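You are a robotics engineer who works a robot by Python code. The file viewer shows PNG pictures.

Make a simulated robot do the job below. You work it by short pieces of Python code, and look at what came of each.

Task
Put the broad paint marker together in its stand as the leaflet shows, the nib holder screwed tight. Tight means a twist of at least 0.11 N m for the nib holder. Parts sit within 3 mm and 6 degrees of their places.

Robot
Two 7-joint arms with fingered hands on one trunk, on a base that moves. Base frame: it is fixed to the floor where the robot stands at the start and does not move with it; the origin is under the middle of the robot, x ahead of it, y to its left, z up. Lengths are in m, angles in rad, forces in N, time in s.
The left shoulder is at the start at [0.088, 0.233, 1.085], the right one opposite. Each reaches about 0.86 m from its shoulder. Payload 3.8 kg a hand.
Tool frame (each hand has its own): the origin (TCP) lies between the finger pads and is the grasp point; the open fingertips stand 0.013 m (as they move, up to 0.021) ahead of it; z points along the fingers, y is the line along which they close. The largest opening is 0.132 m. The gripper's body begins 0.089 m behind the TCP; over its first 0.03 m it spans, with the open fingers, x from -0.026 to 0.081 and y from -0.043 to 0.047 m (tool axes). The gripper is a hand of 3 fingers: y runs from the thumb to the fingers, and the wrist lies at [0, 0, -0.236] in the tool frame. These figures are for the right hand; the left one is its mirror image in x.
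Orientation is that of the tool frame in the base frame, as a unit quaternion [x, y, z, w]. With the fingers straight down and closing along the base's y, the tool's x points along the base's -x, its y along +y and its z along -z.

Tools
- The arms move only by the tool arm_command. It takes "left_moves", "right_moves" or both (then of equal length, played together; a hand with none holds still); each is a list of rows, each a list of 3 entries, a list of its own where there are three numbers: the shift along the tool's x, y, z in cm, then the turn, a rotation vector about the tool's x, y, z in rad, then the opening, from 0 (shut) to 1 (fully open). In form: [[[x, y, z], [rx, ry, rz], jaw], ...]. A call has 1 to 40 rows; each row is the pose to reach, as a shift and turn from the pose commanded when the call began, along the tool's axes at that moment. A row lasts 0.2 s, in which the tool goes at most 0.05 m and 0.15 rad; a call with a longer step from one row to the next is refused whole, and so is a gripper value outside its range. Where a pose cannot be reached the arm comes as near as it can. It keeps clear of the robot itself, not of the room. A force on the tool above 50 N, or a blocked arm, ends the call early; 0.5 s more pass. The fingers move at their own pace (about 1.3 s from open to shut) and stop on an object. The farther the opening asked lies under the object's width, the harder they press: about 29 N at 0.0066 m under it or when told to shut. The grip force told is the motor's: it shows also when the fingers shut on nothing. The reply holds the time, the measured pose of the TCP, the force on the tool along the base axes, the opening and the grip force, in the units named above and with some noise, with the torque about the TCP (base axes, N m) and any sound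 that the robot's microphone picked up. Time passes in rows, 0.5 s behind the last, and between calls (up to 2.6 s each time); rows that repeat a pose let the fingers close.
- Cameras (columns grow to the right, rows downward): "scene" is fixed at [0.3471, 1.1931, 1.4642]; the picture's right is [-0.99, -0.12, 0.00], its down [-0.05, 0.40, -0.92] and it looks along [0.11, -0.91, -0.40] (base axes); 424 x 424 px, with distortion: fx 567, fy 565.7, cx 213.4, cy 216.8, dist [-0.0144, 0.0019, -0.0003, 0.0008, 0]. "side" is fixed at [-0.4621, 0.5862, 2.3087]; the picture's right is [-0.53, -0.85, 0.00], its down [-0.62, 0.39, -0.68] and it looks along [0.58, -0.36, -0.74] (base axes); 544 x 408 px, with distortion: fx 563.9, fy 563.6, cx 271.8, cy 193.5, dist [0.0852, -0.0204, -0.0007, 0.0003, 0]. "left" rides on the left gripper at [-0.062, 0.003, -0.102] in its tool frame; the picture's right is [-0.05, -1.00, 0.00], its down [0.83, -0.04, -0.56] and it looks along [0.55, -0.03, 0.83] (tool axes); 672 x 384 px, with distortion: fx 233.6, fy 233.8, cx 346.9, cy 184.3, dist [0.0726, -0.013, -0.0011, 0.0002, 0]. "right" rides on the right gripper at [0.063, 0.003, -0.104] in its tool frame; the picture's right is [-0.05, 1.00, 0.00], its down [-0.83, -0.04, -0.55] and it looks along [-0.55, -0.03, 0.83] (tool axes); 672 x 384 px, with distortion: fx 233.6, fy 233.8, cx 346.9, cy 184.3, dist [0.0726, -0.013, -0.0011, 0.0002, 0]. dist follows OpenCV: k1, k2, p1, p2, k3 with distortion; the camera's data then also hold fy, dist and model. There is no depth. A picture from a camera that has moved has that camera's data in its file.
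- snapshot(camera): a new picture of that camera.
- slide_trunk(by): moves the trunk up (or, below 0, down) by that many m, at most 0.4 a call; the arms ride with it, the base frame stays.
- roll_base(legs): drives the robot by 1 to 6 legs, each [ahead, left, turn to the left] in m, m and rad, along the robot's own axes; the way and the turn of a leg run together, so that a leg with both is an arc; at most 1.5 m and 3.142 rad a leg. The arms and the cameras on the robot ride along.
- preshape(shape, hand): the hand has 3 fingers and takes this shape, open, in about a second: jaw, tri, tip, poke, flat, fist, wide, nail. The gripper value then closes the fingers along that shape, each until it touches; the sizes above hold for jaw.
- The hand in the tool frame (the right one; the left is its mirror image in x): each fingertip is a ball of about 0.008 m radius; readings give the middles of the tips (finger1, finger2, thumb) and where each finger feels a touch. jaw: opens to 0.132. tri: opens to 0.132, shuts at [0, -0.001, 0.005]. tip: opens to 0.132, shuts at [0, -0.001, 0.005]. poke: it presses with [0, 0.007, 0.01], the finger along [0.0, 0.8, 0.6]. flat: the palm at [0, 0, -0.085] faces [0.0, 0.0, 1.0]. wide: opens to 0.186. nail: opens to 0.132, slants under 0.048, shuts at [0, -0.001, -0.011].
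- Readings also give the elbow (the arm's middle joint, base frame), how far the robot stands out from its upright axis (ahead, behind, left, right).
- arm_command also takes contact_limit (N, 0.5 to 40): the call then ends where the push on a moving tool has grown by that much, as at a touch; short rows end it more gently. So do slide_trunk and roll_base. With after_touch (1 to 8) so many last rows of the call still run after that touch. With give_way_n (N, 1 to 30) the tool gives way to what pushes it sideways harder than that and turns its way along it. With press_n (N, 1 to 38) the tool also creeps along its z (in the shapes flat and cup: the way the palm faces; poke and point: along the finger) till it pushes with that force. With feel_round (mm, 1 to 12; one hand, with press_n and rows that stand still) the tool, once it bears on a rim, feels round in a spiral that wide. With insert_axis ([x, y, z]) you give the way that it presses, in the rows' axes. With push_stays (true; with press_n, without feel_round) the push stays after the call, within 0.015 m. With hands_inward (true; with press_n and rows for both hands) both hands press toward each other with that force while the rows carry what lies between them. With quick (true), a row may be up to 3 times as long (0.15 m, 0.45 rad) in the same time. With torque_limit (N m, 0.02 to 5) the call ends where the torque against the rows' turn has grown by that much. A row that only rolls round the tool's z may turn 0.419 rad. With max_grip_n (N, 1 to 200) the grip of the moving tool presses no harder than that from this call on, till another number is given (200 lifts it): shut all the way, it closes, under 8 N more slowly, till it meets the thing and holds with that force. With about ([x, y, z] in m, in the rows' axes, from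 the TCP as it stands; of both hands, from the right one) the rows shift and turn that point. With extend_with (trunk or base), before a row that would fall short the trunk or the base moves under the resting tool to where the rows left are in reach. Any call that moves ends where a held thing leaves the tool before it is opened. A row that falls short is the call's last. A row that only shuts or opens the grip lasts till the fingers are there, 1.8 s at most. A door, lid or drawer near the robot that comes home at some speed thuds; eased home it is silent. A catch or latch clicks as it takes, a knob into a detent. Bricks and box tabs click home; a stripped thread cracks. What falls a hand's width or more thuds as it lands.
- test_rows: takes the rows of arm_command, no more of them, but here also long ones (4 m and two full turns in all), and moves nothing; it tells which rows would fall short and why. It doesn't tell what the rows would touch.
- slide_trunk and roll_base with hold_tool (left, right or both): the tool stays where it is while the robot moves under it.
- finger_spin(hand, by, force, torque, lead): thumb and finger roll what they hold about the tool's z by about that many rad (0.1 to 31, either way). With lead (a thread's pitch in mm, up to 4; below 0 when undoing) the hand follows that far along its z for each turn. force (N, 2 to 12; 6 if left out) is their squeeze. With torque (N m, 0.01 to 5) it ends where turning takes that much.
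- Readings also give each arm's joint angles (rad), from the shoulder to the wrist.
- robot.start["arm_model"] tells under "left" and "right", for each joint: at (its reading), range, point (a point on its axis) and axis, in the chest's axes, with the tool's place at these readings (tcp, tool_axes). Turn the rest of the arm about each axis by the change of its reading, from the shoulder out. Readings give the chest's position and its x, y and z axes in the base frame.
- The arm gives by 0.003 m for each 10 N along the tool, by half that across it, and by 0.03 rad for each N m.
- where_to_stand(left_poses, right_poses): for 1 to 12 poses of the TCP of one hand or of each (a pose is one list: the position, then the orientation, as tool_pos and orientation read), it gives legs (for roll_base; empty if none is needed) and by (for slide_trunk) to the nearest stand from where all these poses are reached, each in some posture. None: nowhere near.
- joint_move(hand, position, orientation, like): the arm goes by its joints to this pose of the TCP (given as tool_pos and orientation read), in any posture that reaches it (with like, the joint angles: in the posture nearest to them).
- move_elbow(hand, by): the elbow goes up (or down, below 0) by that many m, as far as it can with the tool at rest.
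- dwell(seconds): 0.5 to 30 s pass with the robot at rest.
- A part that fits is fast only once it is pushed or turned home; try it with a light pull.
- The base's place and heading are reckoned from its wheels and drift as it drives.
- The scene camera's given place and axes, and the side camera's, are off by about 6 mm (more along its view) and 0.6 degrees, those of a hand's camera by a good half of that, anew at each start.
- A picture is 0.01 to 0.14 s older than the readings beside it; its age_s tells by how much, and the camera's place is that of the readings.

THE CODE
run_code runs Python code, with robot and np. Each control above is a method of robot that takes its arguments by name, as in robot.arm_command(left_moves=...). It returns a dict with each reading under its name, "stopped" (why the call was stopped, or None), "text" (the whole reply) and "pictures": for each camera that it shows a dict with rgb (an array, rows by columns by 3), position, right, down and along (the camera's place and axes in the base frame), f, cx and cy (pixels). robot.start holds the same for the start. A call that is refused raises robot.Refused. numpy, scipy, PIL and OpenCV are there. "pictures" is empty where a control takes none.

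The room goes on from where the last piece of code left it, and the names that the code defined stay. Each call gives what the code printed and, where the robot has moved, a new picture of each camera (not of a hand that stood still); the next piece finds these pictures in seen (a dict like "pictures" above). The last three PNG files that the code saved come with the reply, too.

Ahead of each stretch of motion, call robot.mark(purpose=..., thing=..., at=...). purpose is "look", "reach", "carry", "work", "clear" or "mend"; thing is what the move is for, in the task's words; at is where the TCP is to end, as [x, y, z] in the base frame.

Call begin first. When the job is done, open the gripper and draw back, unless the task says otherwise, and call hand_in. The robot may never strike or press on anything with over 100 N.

Request:
begin()

```text
The code runs in /workdir/runs/start0.
t: 0.0
left_tool_pos: [0.4728, 0.0799, 1.0765]
left_orientation: [0.0, 1.0, 0.0, 0.0]
left_wrist_force: [0.4, 0.2, 0.7]
left_torque: [0.03, -0.02, 0.02]
left_grip_width: 0.1318
left_grip_force: 0.1
left_shape: jaw
left_fingertips: [[-0.0123, 0.0739, 0.005], [0.0127, 0.0733, 0.0052], [-0.0004, -0.0752, 0.0033]]
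left_joint angles: [2.189, 0.881, -0.948, 1.609, -1.271, 2.011, -0.237]
left_elbow: [0.3843, 0.3328, 1.1766]
right_tool_pos: [0.3066, -0.3149, 1.1276]
right_orientation: [0.0, 1.0, 0.0, 0.001]
right_wrist_force: [-0.4, 0.0, 0.0]
right_torque: [0.0, -0.02, 0.0]
right_grip_width: 0.1319
right_grip_force: 0.1
right_shape: jaw
right_fingertips: [[0.0118, 0.0739, 0.0057], [-0.0122, 0.0743, 0.0055], [0.0, -0.0747, 0.0041]]
right_joint angles: [0.81, 2.176, 0.379, 1.998, -0.716, 1.883, 2.391]
right_elbow: [0.1033, -0.5058, 1.2507]
trunk travel left (down, up): [-0.375, 0.107]
robot x, y, heading: [-0.0021, 0.0016, 0.003]
stands out: [0.559, 0.28, 0.403, 0.582]
chest position: [0.0411, -0.0005, 1.0734]
chest axes: [[0.8929, 0.0, -0.4503], [0.0, 1.0, 0.0], [0.4503, 0.0, 0.8929]]
at 0 s; pictures: scene, right, left, side
```

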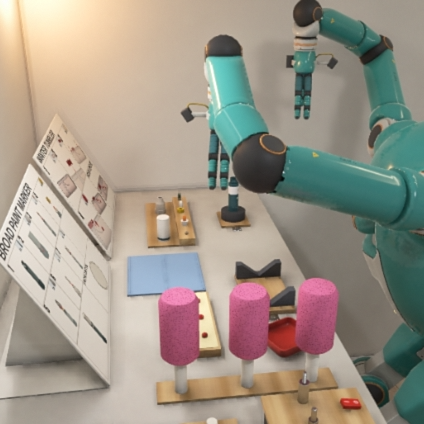

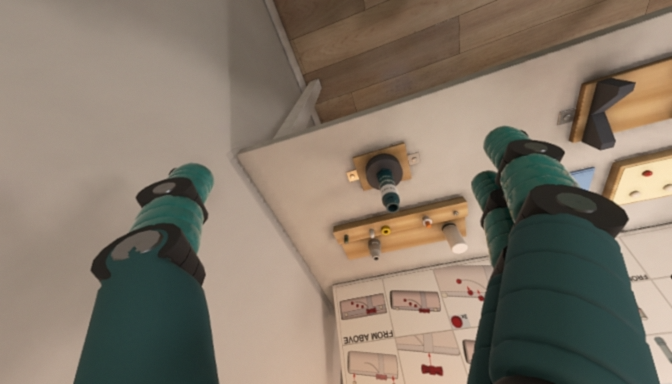

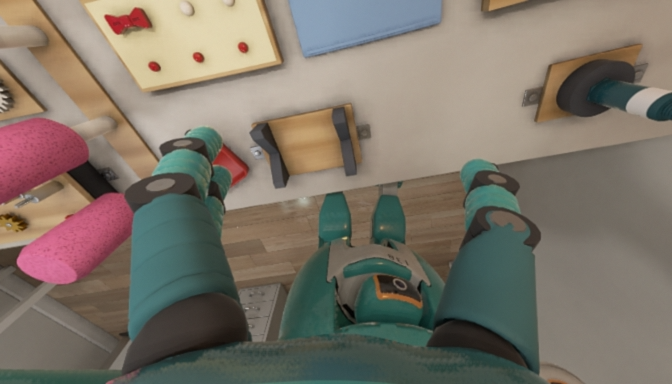

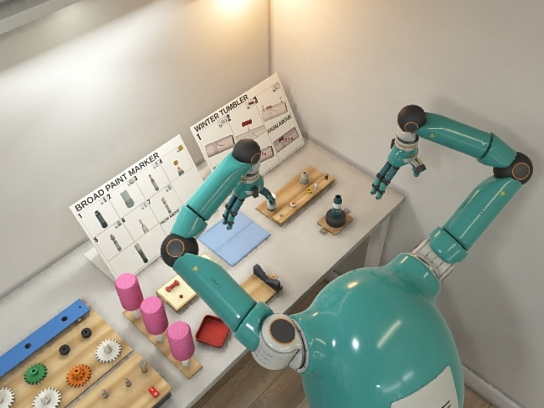

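```python
import cv2, numpy as np
from PIL import Image
print(robot.start.keys())
P=robot.start['pictures']
for k,v in P.items():
    print(k,{a:(b if a!='rgb' else b.shape) for a,b in v.items()})
def crop(p,box,s,name):
    im=Image.fromarray(p['rgb'] if isinstance(p,dict) else p).crop(box)
    im=im.resize((int(im.width*s),int(im.height*s)),Image.BICUBIC); im.save(name); return im
crop(P['side'],(60,120,230,290),6,'a.png')
crop(P['scene'],(0,100,150,400),4,'b.png')
crop(P['right'],(320,130,500,290),6,'c.png')
print(robot.start['arm_model'])
```

```text
dict_keys(['stopped', 'text', 't', 'left_tool_pos', 'left_orientation', 'left_wrist_force', 'left_torque', 'left_grip_width', 'left_grip_force', 'left_shape', 'left_fingertips', 'left_joint angles', 'left_elbow', 'right_tool_pos', 'right_orientation', 'right_wrist_force', 'right_torque', 'right_grip_width', 'right_grip_force', 'right_shape', 'right_fingertips', 'right_joint angles', 'right_elbow', 'trunk travel left (down, up)', 'robot x, y, heading', 'stands out', 'chest position', 'chest axes', 'pictures', 'arm_model'])
scene {'position': array([0.3471, 1.1931, 1.4642]), 'right': array([-0.9925, -0.1222,  0.    ]), 'down': array([-0.049 ,  0.3979, -0.9161]), 'along': array([ 0.112 , -0.9093, -0.4009]), 'f': 567.0, 'cx': 213.4, 'cy': 216.8, 'fy': 565.7, 'dist': array([-0.0144,  0.0019, -0.0003,  0.0008,  0.    ]), 'model': 'radial', 'age_s': 0.111, 'rgb': (424, 424, 3)}
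right {'position': array([ 0.2434, -0.3134,  1.2317]), 'right': array([ 5.300e-02,  9.986e-01, -6.000e-04]), 'down': array([ 0.8299, -0.0438,  0.5563]), 'along': array([ 0.5555, -0.0301, -0.831 ]), 'f': 233.6, 'cx': 346.9, 'cy': 184.3, 'fy': 233.8, 'dist': array([ 0.0726, -0.013 , -0.0011,  0.0002,  0.    ]), 'model': 'radial', 'age_s': 0.026, 'rgb': (384, 672, 3)}
left {'position': array([0.5345, 0.0824, 1.1804]), 'right': array([ 5.250e-02, -9.986e-01,  3.000e-04]), 'down': array([-0.8316, -0.0435,  0.5537]), 'along': array([-0.5529, -0.0293, -0.8328]), 'f': 233.6, 'cx': 346.9, 'cy': 184.3, 'fy': 233.8, 'dist': array([ 0.0726, -0.013 , -0.0011,  0.0002,  0.    ]), 'model': 'radial', 'age_s': 0.02, 'rgb': (384, 672, 3)}
side {'position': array([-0.4621,  0.5862,  2.3087]), 'right': array([-0.5273, -0.8497,  0.    ]), 'down': array([-0.6247,  0.3877, -0.6778]), 'along': array([ 0.5759, -0.3574, -0.7353]), 'f': 563.9, 'cx': 271.8, 'cy': 193.5, 'fy': 563.6, 'dist': array([ 0.0852, -0.0204, -0.0007,  0.0003,  0.    ]), 'model': 'radial', 'age_s': 0.102, 'rgb': (408, 544, 3)}
{'left': {'at': [2.18777, 0.88052, -0.94736, 1.60972, -1.27095, 2.00992, -0.23754], 'range': [[-1.15192, 2.96706], [-0.40143, 2.56563], [-2.56563, 2.56563], [0.03491, 2.51327], [-2.86234, 2.86234], [-2.00713, 2.00713], [-3.00197, 3.00197]], 'point': [[0.02, 0.1739, 0.0], [0.0366, 0.2334, 0.0308], [0.1026, 0.2702, 0.0911], [0.2572, 0.3306, 0.2468], [0.2773, 0.2571, 0.3112], [0.2771, 0.0791, 0.4074], [0.3018, 0.0791, 0.3583]], 'axis': [[0.0, -0.9553, -0.2955], [-0.5786, -0.241, 0.7792], [-0.682, -0.381, -0.6243], [0.731, -0.3254, -0.5998], [0.0012, 0.8796, -0.4757], [0.8678, 0.2354, 0.4375], [-0.4502, 0.0002, 0.8929]], 'slides': [False, False, False, False, False, False, False], 'tcp': [0.3835, 0.0791, 0.1964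], 'tool_axes': [[-0.8929, -0.0001, -0.4502], [0.0, 1.0, -0.0002], [0.4502, -0.0002, -0.8929]]}, 'right': {'at': [0.80948, 2.1759, 0.37821, 1.99893, -0.71524, 1.88251, 2.39075], 'range': [[-1.15192, 2.96706], [-0.40143, 2.56563], [-2.56563, 2.56563], [0.03491, 2.51327], [-2.86234, 2.86234], [-2.00713, 2.00713], [-3.00197, 3.00197]], 'point': [[0.02, -0.1739, 0.0], [0.0348, -0.241, 0.006], [0.0137, -0.3233, 0.0525], [-0.0239, -0.5039, 0.1856], [0.017, -0.456, 0.2629], [0.1064, -0.3152, 0.3776], [0.1312, -0.3152, 0.3285]], 'axis': [[0.0, -0.9553, 0.2955], [-0.6899, -0.2139, -0.6916], [-0.2175, -0.85, 0.4798], [-0.8965, 0.3684, 0.2463], [0.4415, 0.6955, 0.5669], [-0.6522, 0.6827, -0.3296], [0.4511, 0.0001, -0.8925]], 'slides': [False, False, False, False, False, False, False], 'tcp': [0.213, -0.3152, 0.1667], 'tool_axes': [[-0.8925, 0.0005, -0.4511], [0.0004, 1.0, 0.0003], [0.4511, 0.0001, -0.8925]]}}
at 0 s; pictures: a.png, b.png, c.png
```

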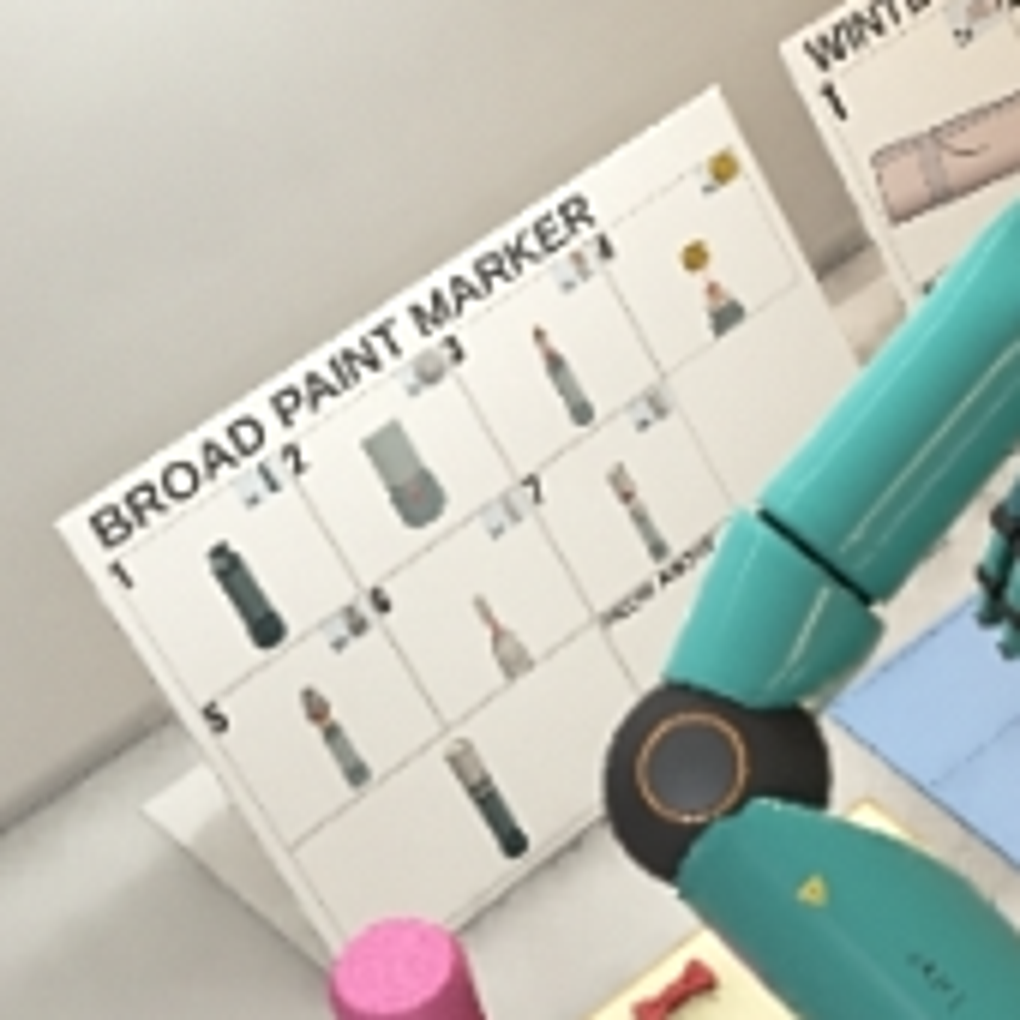

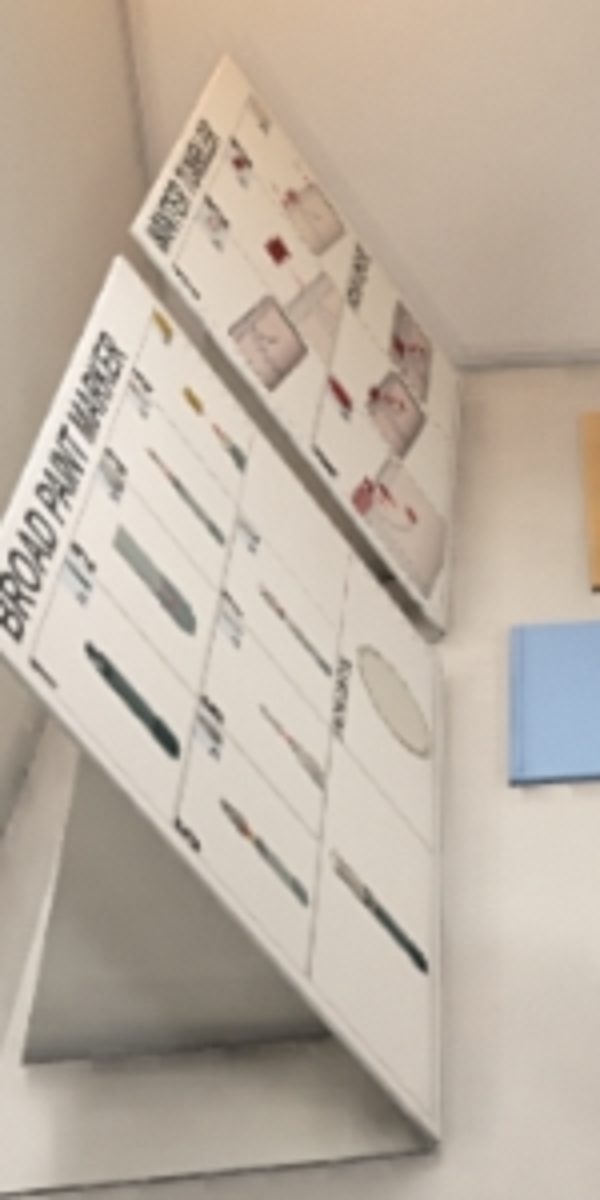

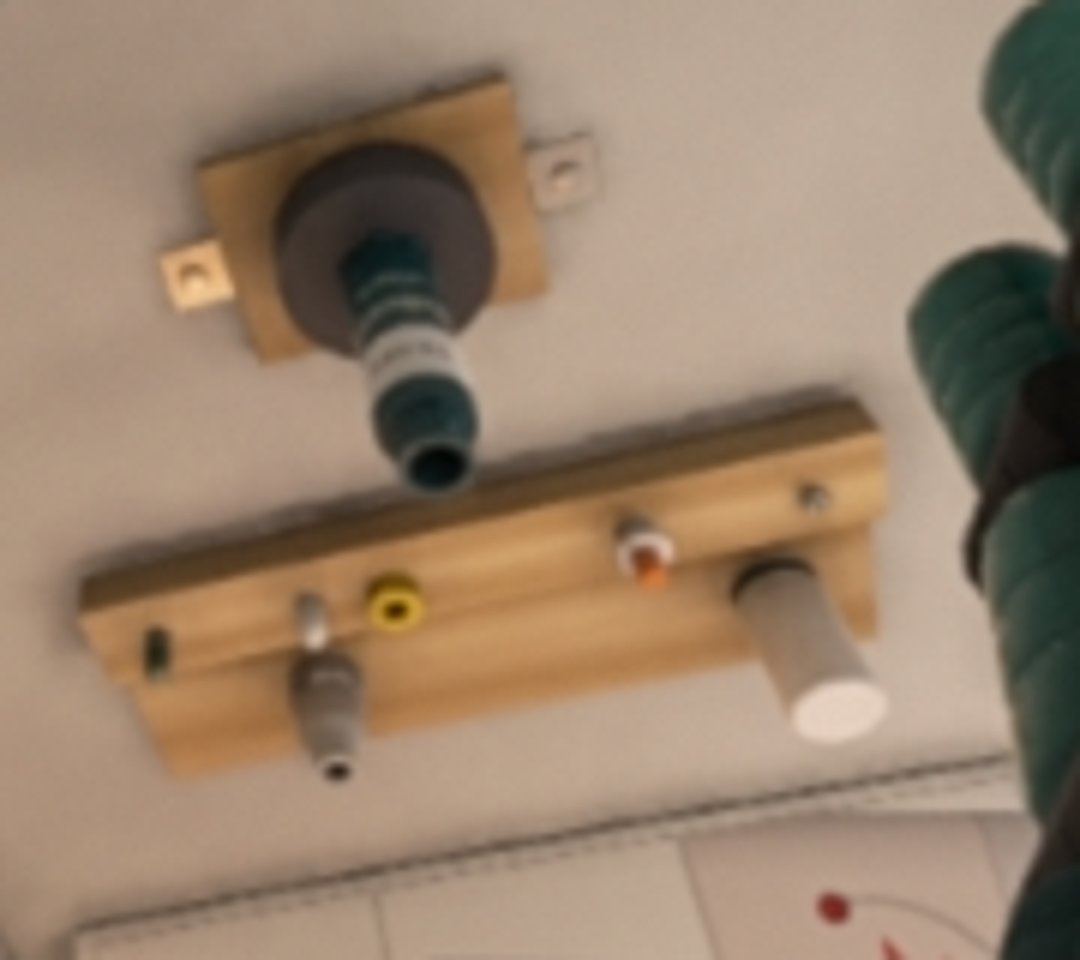

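```python
from scipy.spatial.transform import Rotation as Rot
def snap(c):
    r=robot.snapshot(camera=c)
    return r['pictures'][c]
def avg(c,n=8):
    ps=[snap(c) for _ in range(n)]
    p=dict(ps[-1]); p['rgb']=np.clip(np.mean([q['rgb'].astype(float) for q in ps],0),0,255).round().astype(np.uint8)
    return p
def Kof(p): return np.array([[p['f'],0,p['cx']],[0,p['fy'],p['cy']],[0,0,1.]])
def Rof(p): return np.array([p['right'],p['down'],p['along']])
def ray(p,uv):
    n=cv2.undistortPointsIter(np.array([[uv]],float),Kof(p),np.array(p['dist'],float),None,None,(3,50,1e-9))[0,0]
    d=Rof(p).T@np.array([n[0],n[1],1.]); return np.array(p['position'],float),d/np.linalg.norm(d)
def proj(p,X):
    X=np.atleast_2d(np.array(X,float)); Xc=(X-p['position'])@Rof(p).T
    uv,_=cv2.projectPoints(Xc,np.zeros(3),np.zeros(3),Kof(p),np.array(p['dist'],float)); return uv[:,0]
def tri(obs):
    A=np.zeros((3,3));b=np.zeros(3);rs=[]
    for p,uv in obs:
        o,d=ray(p,uv);M=np.eye(3)-np.outer(d,d);A+=M;b+=M@o;rs.append((o,M))
    X=np.linalg.solve(A,b); return X,[round(float(np.linalg.norm(M@(X-o))),4) for o,M in rs]
def onz(p,uv,z):
    o,d=ray(p,uv); return o+d*(z-o[2])/d[2]
A0={c:avg(c,10) for c in ['scene','side','right','left']}
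crop(A0['side'],(245,155,365,245),9,'a.png')
crop(A0['scene'],(135,165,265,255),8,'b.png')
crop(A0['right'],(325,135,485,275),7,'c.png')
```

```text
at 0 s; pictures: a.png, b.png, c.png
```

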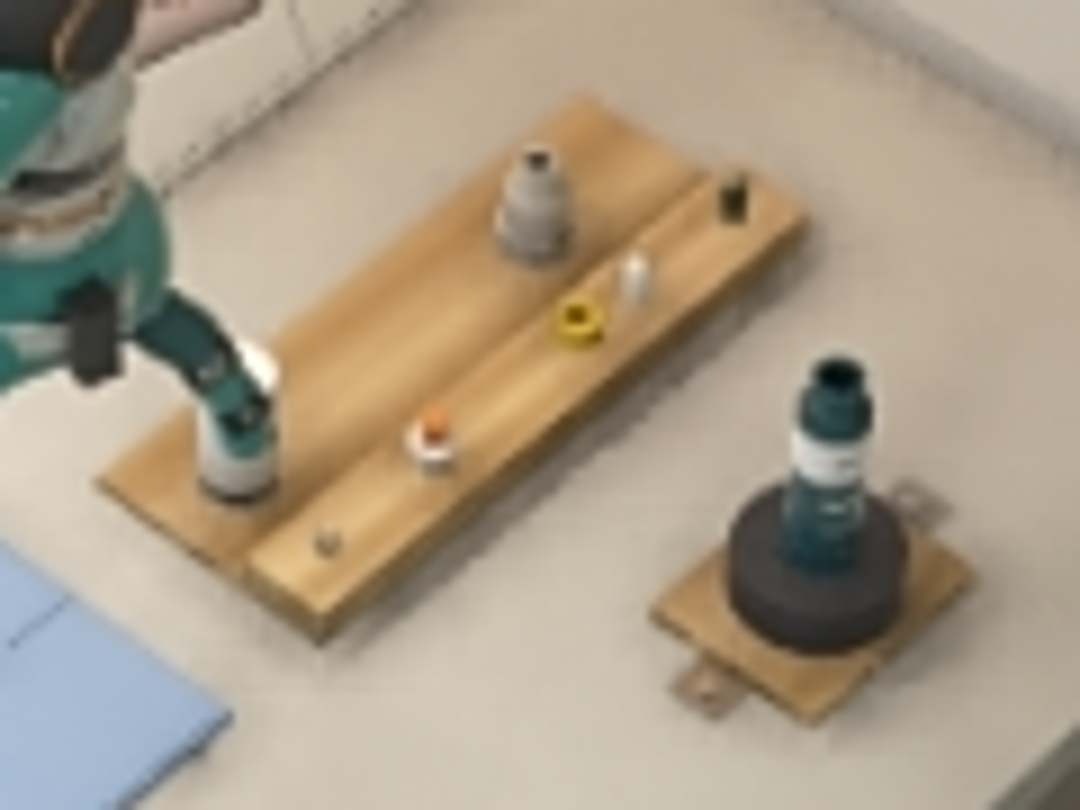

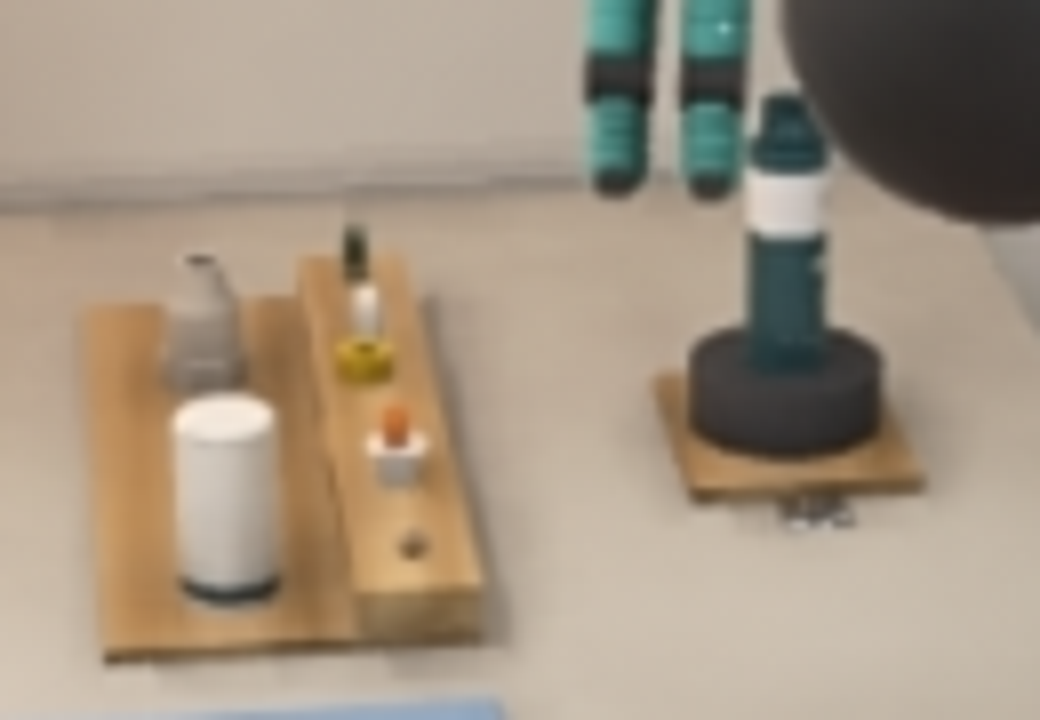

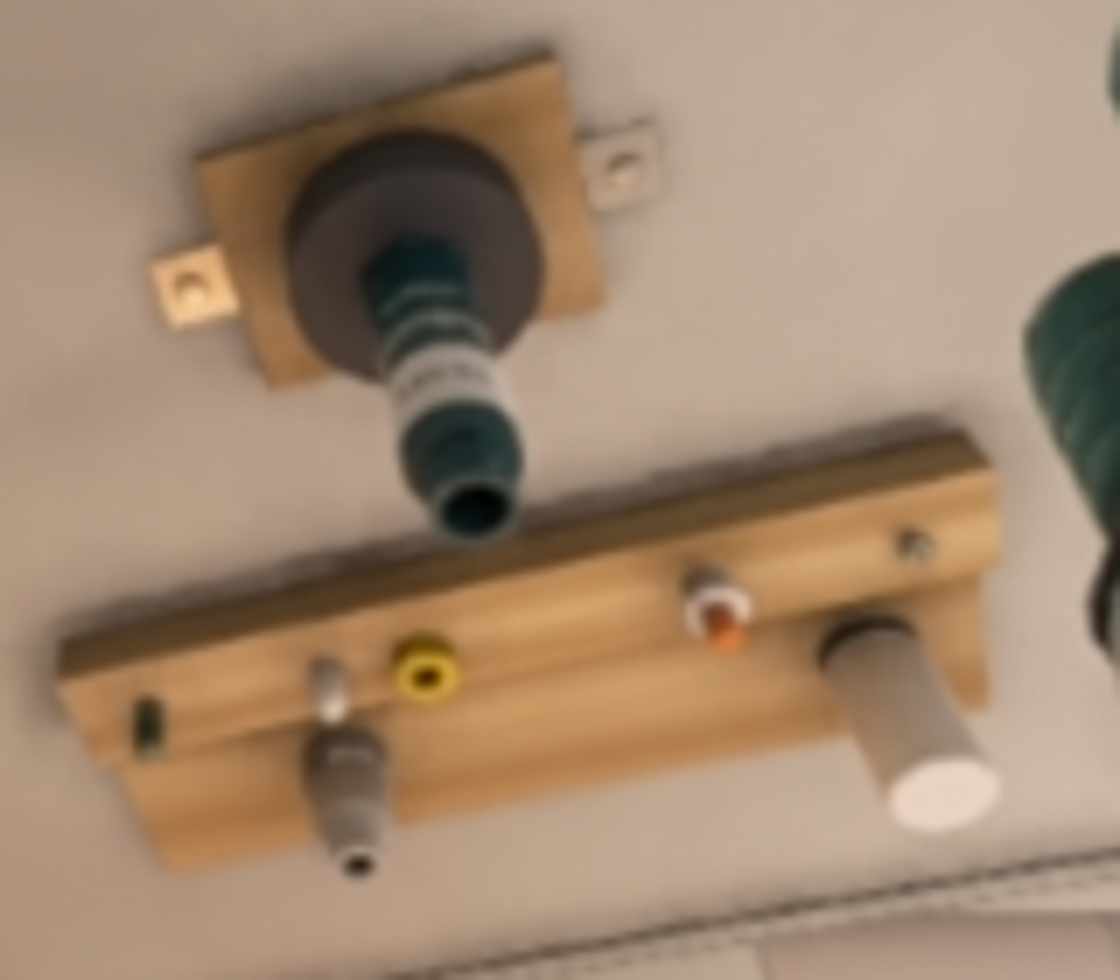

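```python
def cv(x0,y0,s): return lambda X,Y:(x0+X/s-0.5,y0+Y/s-0.5)
sd=cv(245,155,9); sc=cv(135,165,8); rt=cv(325,135,7)
S,C,Rr=A0['side'],A0['scene'],A0['right']
pts={'mouth':[(S,sd(839,374)),(C,sc(787,103)),(Rr,rt(475,509))],
'ball':[(S,sd(328,541)),(C,sc(413,543)),(Rr,rt(914,546))],
'valvetop':[(S,sd(434,414)),(C,sc(395,410)),(Rr,rt(727,638))],
'collar':[(S,sd(577,315)),(C,sc(364,349)),(Rr,rt(427,677))],
'nibW':[(S,sd(636,258)),(C,sc(366,289)),(Rr,rt(335,712))],
'nibG':[(S,sd(735,180)),(C,sc(354,228)),(Rr,rt(148,745))],
'holdertop':[(S,sd(537,158)),(C,sc(199,261)),(Rr,rt(358,863))],
'captop':[(C,sc(224,415)),(Rr,rt(944,794))],
'railcornerNL':[(S,sd(320,612)),(C,sc(482,588)),(Rr,rt(995,470))],
'railcornerNR':[(S,sd(808,208)),(C,sc(403,257)),(Rr,rt(58,682))],
'boardFL':[(S,sd(96,482)),(C,sc(103,652)),(Rr,rt(988,706))],
'boardFR':[(S,sd(585,93)),(C,sc(82,305)),(Rr,rt(170,872))],
'plateNL':[(S,sd(812,716)),(C,sc(924,480)),(Rr,rt(553,58))],
'plateFL':[(S,sd(651,608)),(C,sc(692,491)),(Rr,rt(605,303))],
}
W={}
for k,o in pts.items():
    X,e=tri(o);W[k]=X;print(k,X.round(4),e)
crop(A0['side'],(60,125,220,290),6.5,'a.png')
crop(A0['scene'],(0,150,120,400),4,'b.png')
crop(A0['right'],(560,200,672,384),5,'c.png')
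```

```text
mouth [ 0.4768 -0.2533  0.9482] [0.0036, 0.0051, 0.003]
ball [ 0.5809 -0.101   0.8475] [0.0028, 0.0043, 0.0033]
valvetop [ 0.5969 -0.1596  0.8683] [0.0037, 0.0049, 0.003]
collar [ 0.6229 -0.2448  0.8535] [0.004, 0.005, 0.0041]
nibW [ 0.6272 -0.2752  0.864 ] [0.0041, 0.005, 0.0034]
nibG [ 0.6419 -0.3346  0.8629] [0.0051, 0.0045, 0.0033]
holdertop [ 0.6856 -0.2679  0.8746] [0.0046, 0.005, 0.004]
captop [ 0.6387 -0.0999  0.8909] [0.0034, 0.0034]
railcornerNL [ 0.556  -0.0813  0.8428] [0.0026, 0.0048, 0.0034]
railcornerNR [ 0.63   -0.3634  0.8423] [0.0046, 0.0059, 0.0047]
boardFL [ 0.6709 -0.0516  0.8267] [0.003, 0.0034, 0.0041]
boardFR [ 0.7446 -0.3328  0.8286] [0.0035, 0.0041, 0.0036]
plateNL [ 0.4256 -0.2164  0.827 ] [0.0045, 0.0057, 0.0026]
plateFL [ 0.5018 -0.1957  0.8276] [0.0028, 0.0046, 0.003]
at 0 s; pictures: a.png, b.png, c.png
```

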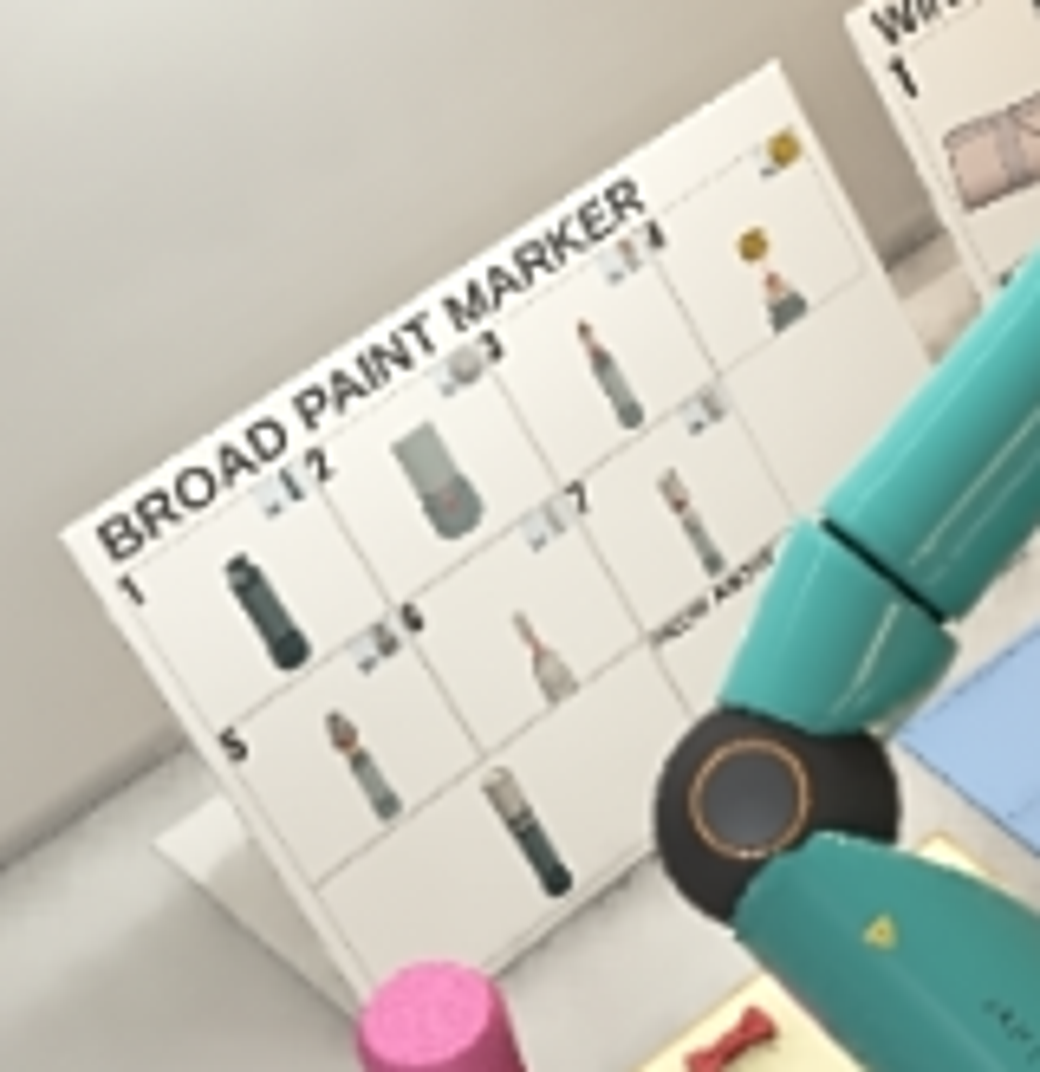

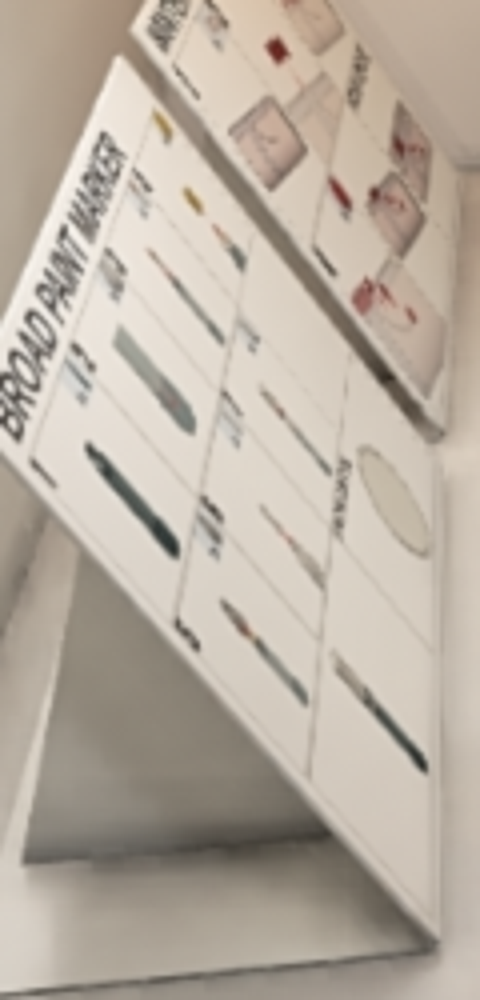

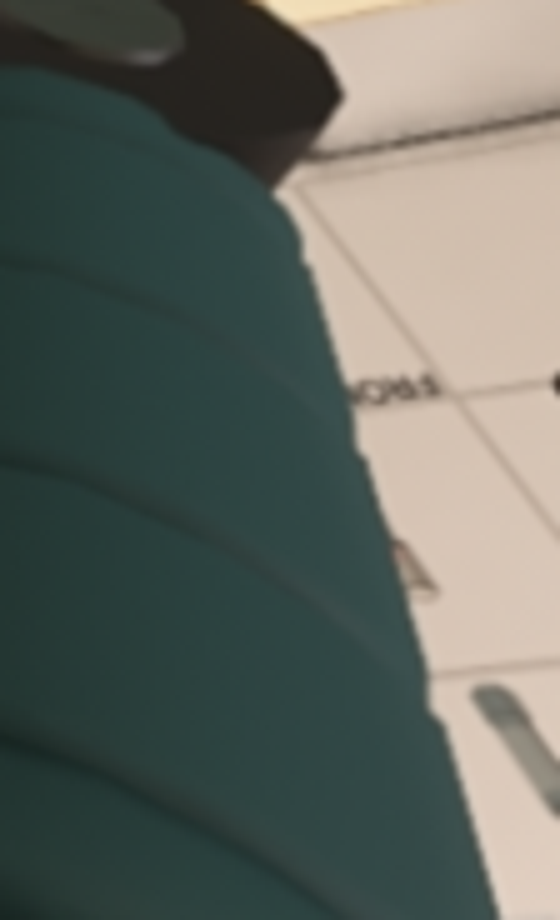

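```python
s2=cv(60,125,6.5); c2=cv(0,150,4)
TR,e=tri([(S,s2(777,60)),(C,c2(120,55))]);print(TR,e)
BL=onz(C,c2(438,945),0.822);BR=onz(C,c2(440,450),0.822);print(BL,BR)
TL=TR+BL-BR;print(TL,proj(S,TL),s2(60,537))
def rect(p,w=1300,h=1050):
    u,v=np.meshgrid(np.linspace(-0.03,1.03,w),np.linspace(-0.03,1.03,h))
    X=TL+u[...,None]*(TR-TL)+v[...,None]*(BL-TL)
    uv=proj(p,X.reshape(-1,3)).reshape(h,w,2).astype(np.float32)
    return cv2.remap(p['rgb'],uv[...,0],uv[...,1],cv2.INTER_LANCZOS4)
Image.fromarray(rect(S)).save('a.png')
def Rdown(yaw):
    return Rot.from_euler('z',yaw)*Rot.from_quat([0,1,0,0])
yaw0=np.radians(14.7)
q=Rdown(yaw0).as_quat().tolist()
poses=[[0.581,-0.101,0.85]+q,[0.477,-0.253,1.03]+q,[0.477,-0.253,0.95]+q,[0.686,-0.268,0.85]+q,[0.686,-0.268,0.93]+q,[0.639,-0.1,0.88]+q,[0.627,-0.275,0.86]+q]
print(robot.where_to_stand(right_poses=poses))
```

```text
[0.87213774 0.11116977 1.0908382 ] [0.0016, 0.0016]
[0.6139925  0.46293477 0.822     ] [0.74006488 0.0350532  0.822     ]
[0.74606535 0.53905134 1.0908382 ] [[ 60.14189727 212.03138461]] (68.73076923076923, 207.1153846153846)
{'stopped': None, 'text': 'legs: [[0.15, 0.0, 0.0]]\nby: 0.0', 'legs': [[0.15, 0.0, 0.0]], 'by': 0.0, 'pictures': {}}
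at 0 s; pictures: scene, side, a.png
```

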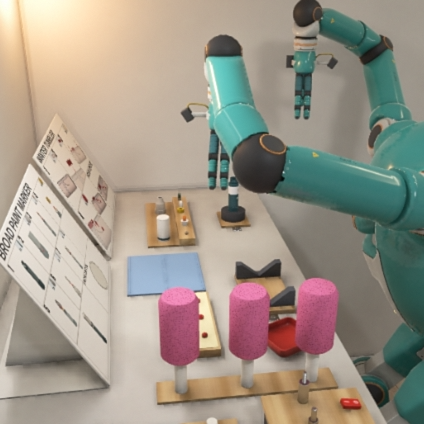

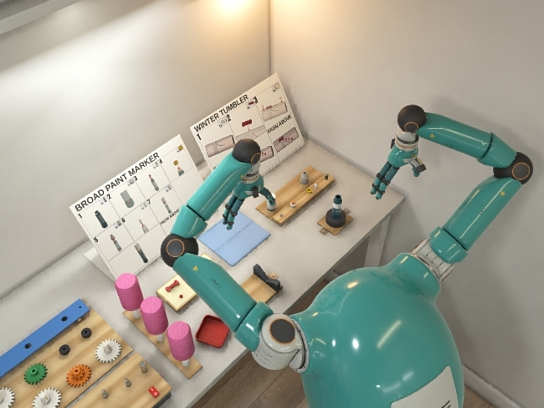

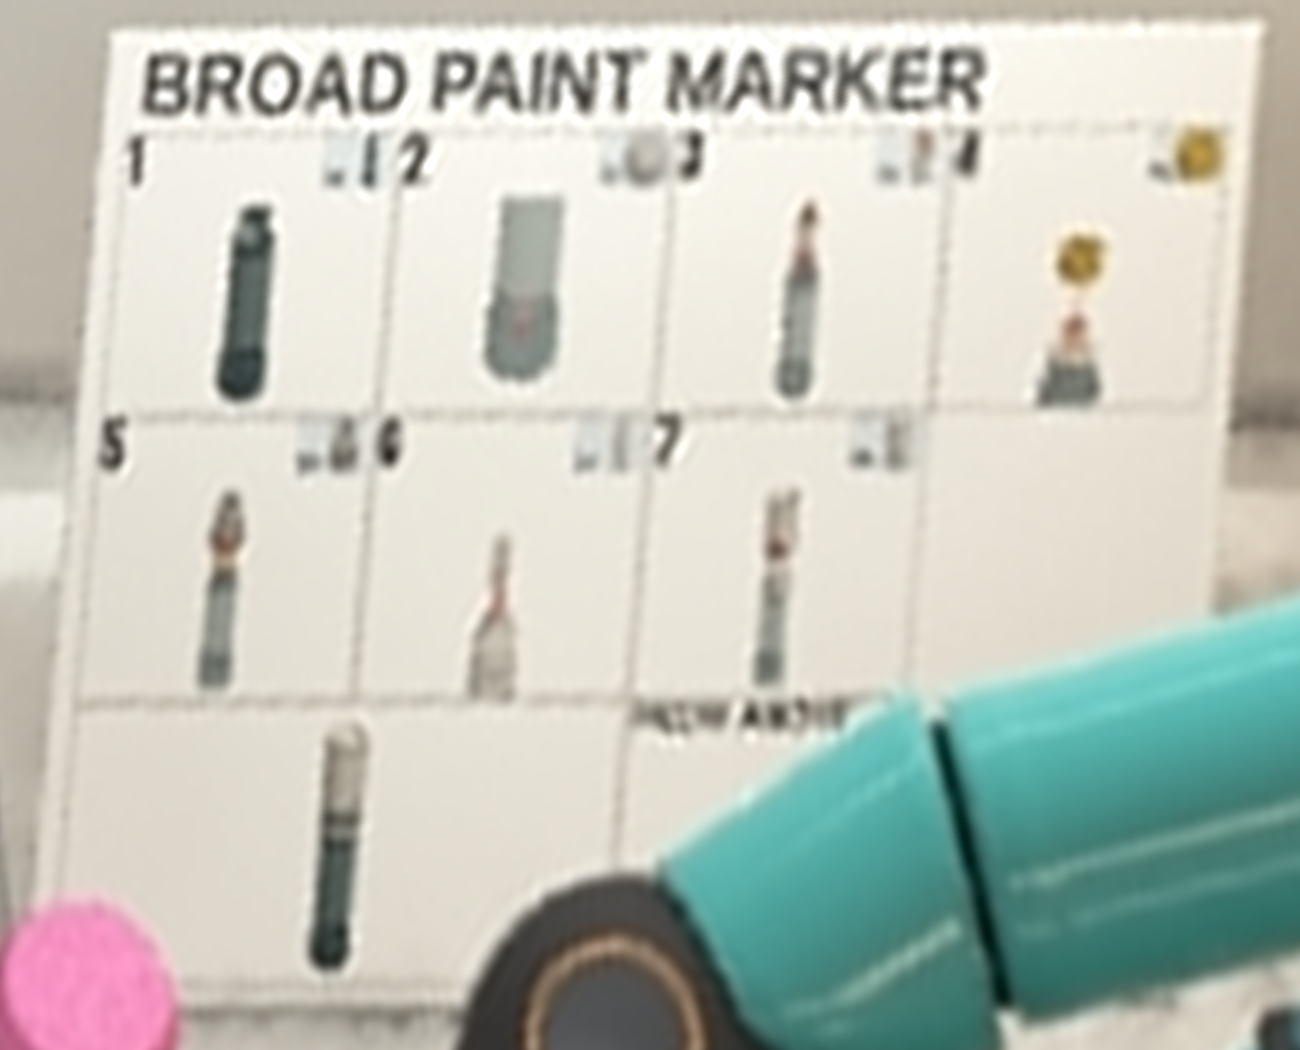

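```python
last=robot.start
def pose(r=None,h='right'):
    r=r or last
    return np.array(r[h+'_tool_pos']),Rot.from_quat(r[h+'_orientation'])
def relrow(p0,R0,p,R,j):
    return [(R0.inv().apply(np.array(p)-p0)*100).tolist(),(R0.inv()*R).as_rotvec().tolist(),float(j)]
p0,R0=pose()
for name,p in [('ball',[0.581,-0.101,0.85]),('valve',[0.597,-0.16,0.855]),('collar',[0.623,-0.245,0.85]),('nib',[0.627,-0.275,0.86]),('holder',[0.686,-0.268,0.85]),('holder up',[0.686,-0.268,0.92]),('cap',[0.639,-0.1,0.88]),('mouth',[0.477,-0.253,0.96]),('mouth up',[0.477,-0.253,1.05])]:
    r=robot.test_rows(right_moves=[relrow(p0,R0,p,Rdown(yaw0),0.5)])
    print(name,r['text'])
AM=robot.start['arm_model']['right']
pp=np.array(AM['point']);print(np.linalg.norm(np.diff(pp,axis=0),axis=1))
# table edge
for uv in [(240,152),(320,127),(480,78),(672,15)]: print(onz(A0['right'],uv,0.82).round(3))
for uv in [(240,203),(450,176),(672,135)]: print(onz(A0['left'],uv,0.82).round(3))
crop(A0['left'],(200,130,520,384),3.5,'a.png')
crop(A0['scene'],(250,150,424,424),4,'b.png')
```

```text
ball right hand would fall short: row 1 (row 1: joint 2 at its end (1 is at the shoulder); short by 0.162 m and 0.105 rad; another posture of the arm reaches the last pose; with extend_with the robot looks for a place from which the rows are in reach)
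right fingertips at the last pose, as now bent (base frame): [[0.55, -0.033, 0.844], [0.573, -0.027, 0.844], [0.599, -0.174, 0.845]]
valve right hand would fall short: row 1 (row 1: joint 2 at its end (1 is at the shoulder); short by 0.126 m and 0.07 rad; another posture of the arm reaches the last pose; with extend_with the robot looks for a place from which the rows are in reach)
right fingertips at the last pose, as now bent (base frame): [[0.566, -0.092, 0.849], [0.589, -0.086, 0.849], [0.616, -0.233, 0.85]]
collar right hand would fall short: row 1 (row 1: joint 2 at its end (1 is at the shoulder); short by 0.092 m and 0.07 rad; another posture of the arm reaches the last pose; with extend_with the robot looks for a place from which the rows are in reach)
right fingertips at the last pose, as now bent (base frame): [[0.592, -0.177, 0.844], [0.615, -0.171, 0.844], [0.641, -0.318, 0.845]]
nib right hand would fall short: row 1 (row 1: joint 2 at its end (1 is at the shoulder); short by 0.079 m and 0.052 rad; another posture of the arm reaches the last pose; with extend_with the robot looks for a place from which the rows are in reach)
right fingertips at the last pose, as now bent (base frame): [[0.596, -0.207, 0.854], [0.619, -0.201, 0.854], [0.645, -0.348, 0.855]]
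holder right hand would fall short: row 1 (row 1: joint 2 at its end (1 is at the shoulder); short by 0.148 m and 0.07 rad; another posture of the arm reaches the last pose; with extend_with the robot looks for a place from which the rows are in reach)
right fingertips at the last pose, as now bent (base frame): [[0.655, -0.2, 0.844], [0.678, -0.194, 0.844], [0.704, -0.341, 0.845]]
holder up right hand would fall short: row 1 (row 1: joint 2 at its end (1 is at the shoulder); short by 0.14 m and 0.087 rad; another posture of the arm reaches the last pose; with extend_with the robot looks for a place from which the rows are in reach)
right fingertips at the last pose, as now bent (base frame): [[0.655, -0.2, 0.914], [0.678, -0.194, 0.914], [0.704, -0.341, 0.915]]
cap right hand would fall short: row 1 (row 1: joint 2 at its end (1 is at the shoulder); short by 0.2 m and 0.122 rad; another posture of the arm reaches the last pose; with extend_with the robot looks for a place from which the rows are in reach)
right fingertips at the last pose, as now bent (base frame): [[0.608, -0.032, 0.874], [0.631, -0.026, 0.874], [0.658, -0.173, 0.875]]
mouth every row is in reach
right fingertips at the last pose, as now bent (base frame): [[0.446, -0.185, 0.955], [0.469, -0.179, 0.954], [0.496, -0.326, 0.955]]
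mouth up every row is in reach
right fingertips at the last pose, as now bent (base frame): [[0.446, -0.185, 1.045], [0.469, -0.179, 1.044], [0.496, -0.326, 1.045]]
[0.06897427 0.09685427 0.22747688 0.09971214 0.20241811 0.05500773]
[ 0.434 -0.529  0.82 ]
[ 0.391 -0.37   0.82 ]
[ 0.328 -0.107  0.82 ]
[0.27  0.122 0.82 ]
[0.241 0.273 0.82 ]
[ 0.323 -0.113  0.82 ]
[ 0.41  -0.417  0.82 ]
at 0 s; pictures: scene, side, a.png, b.png
```

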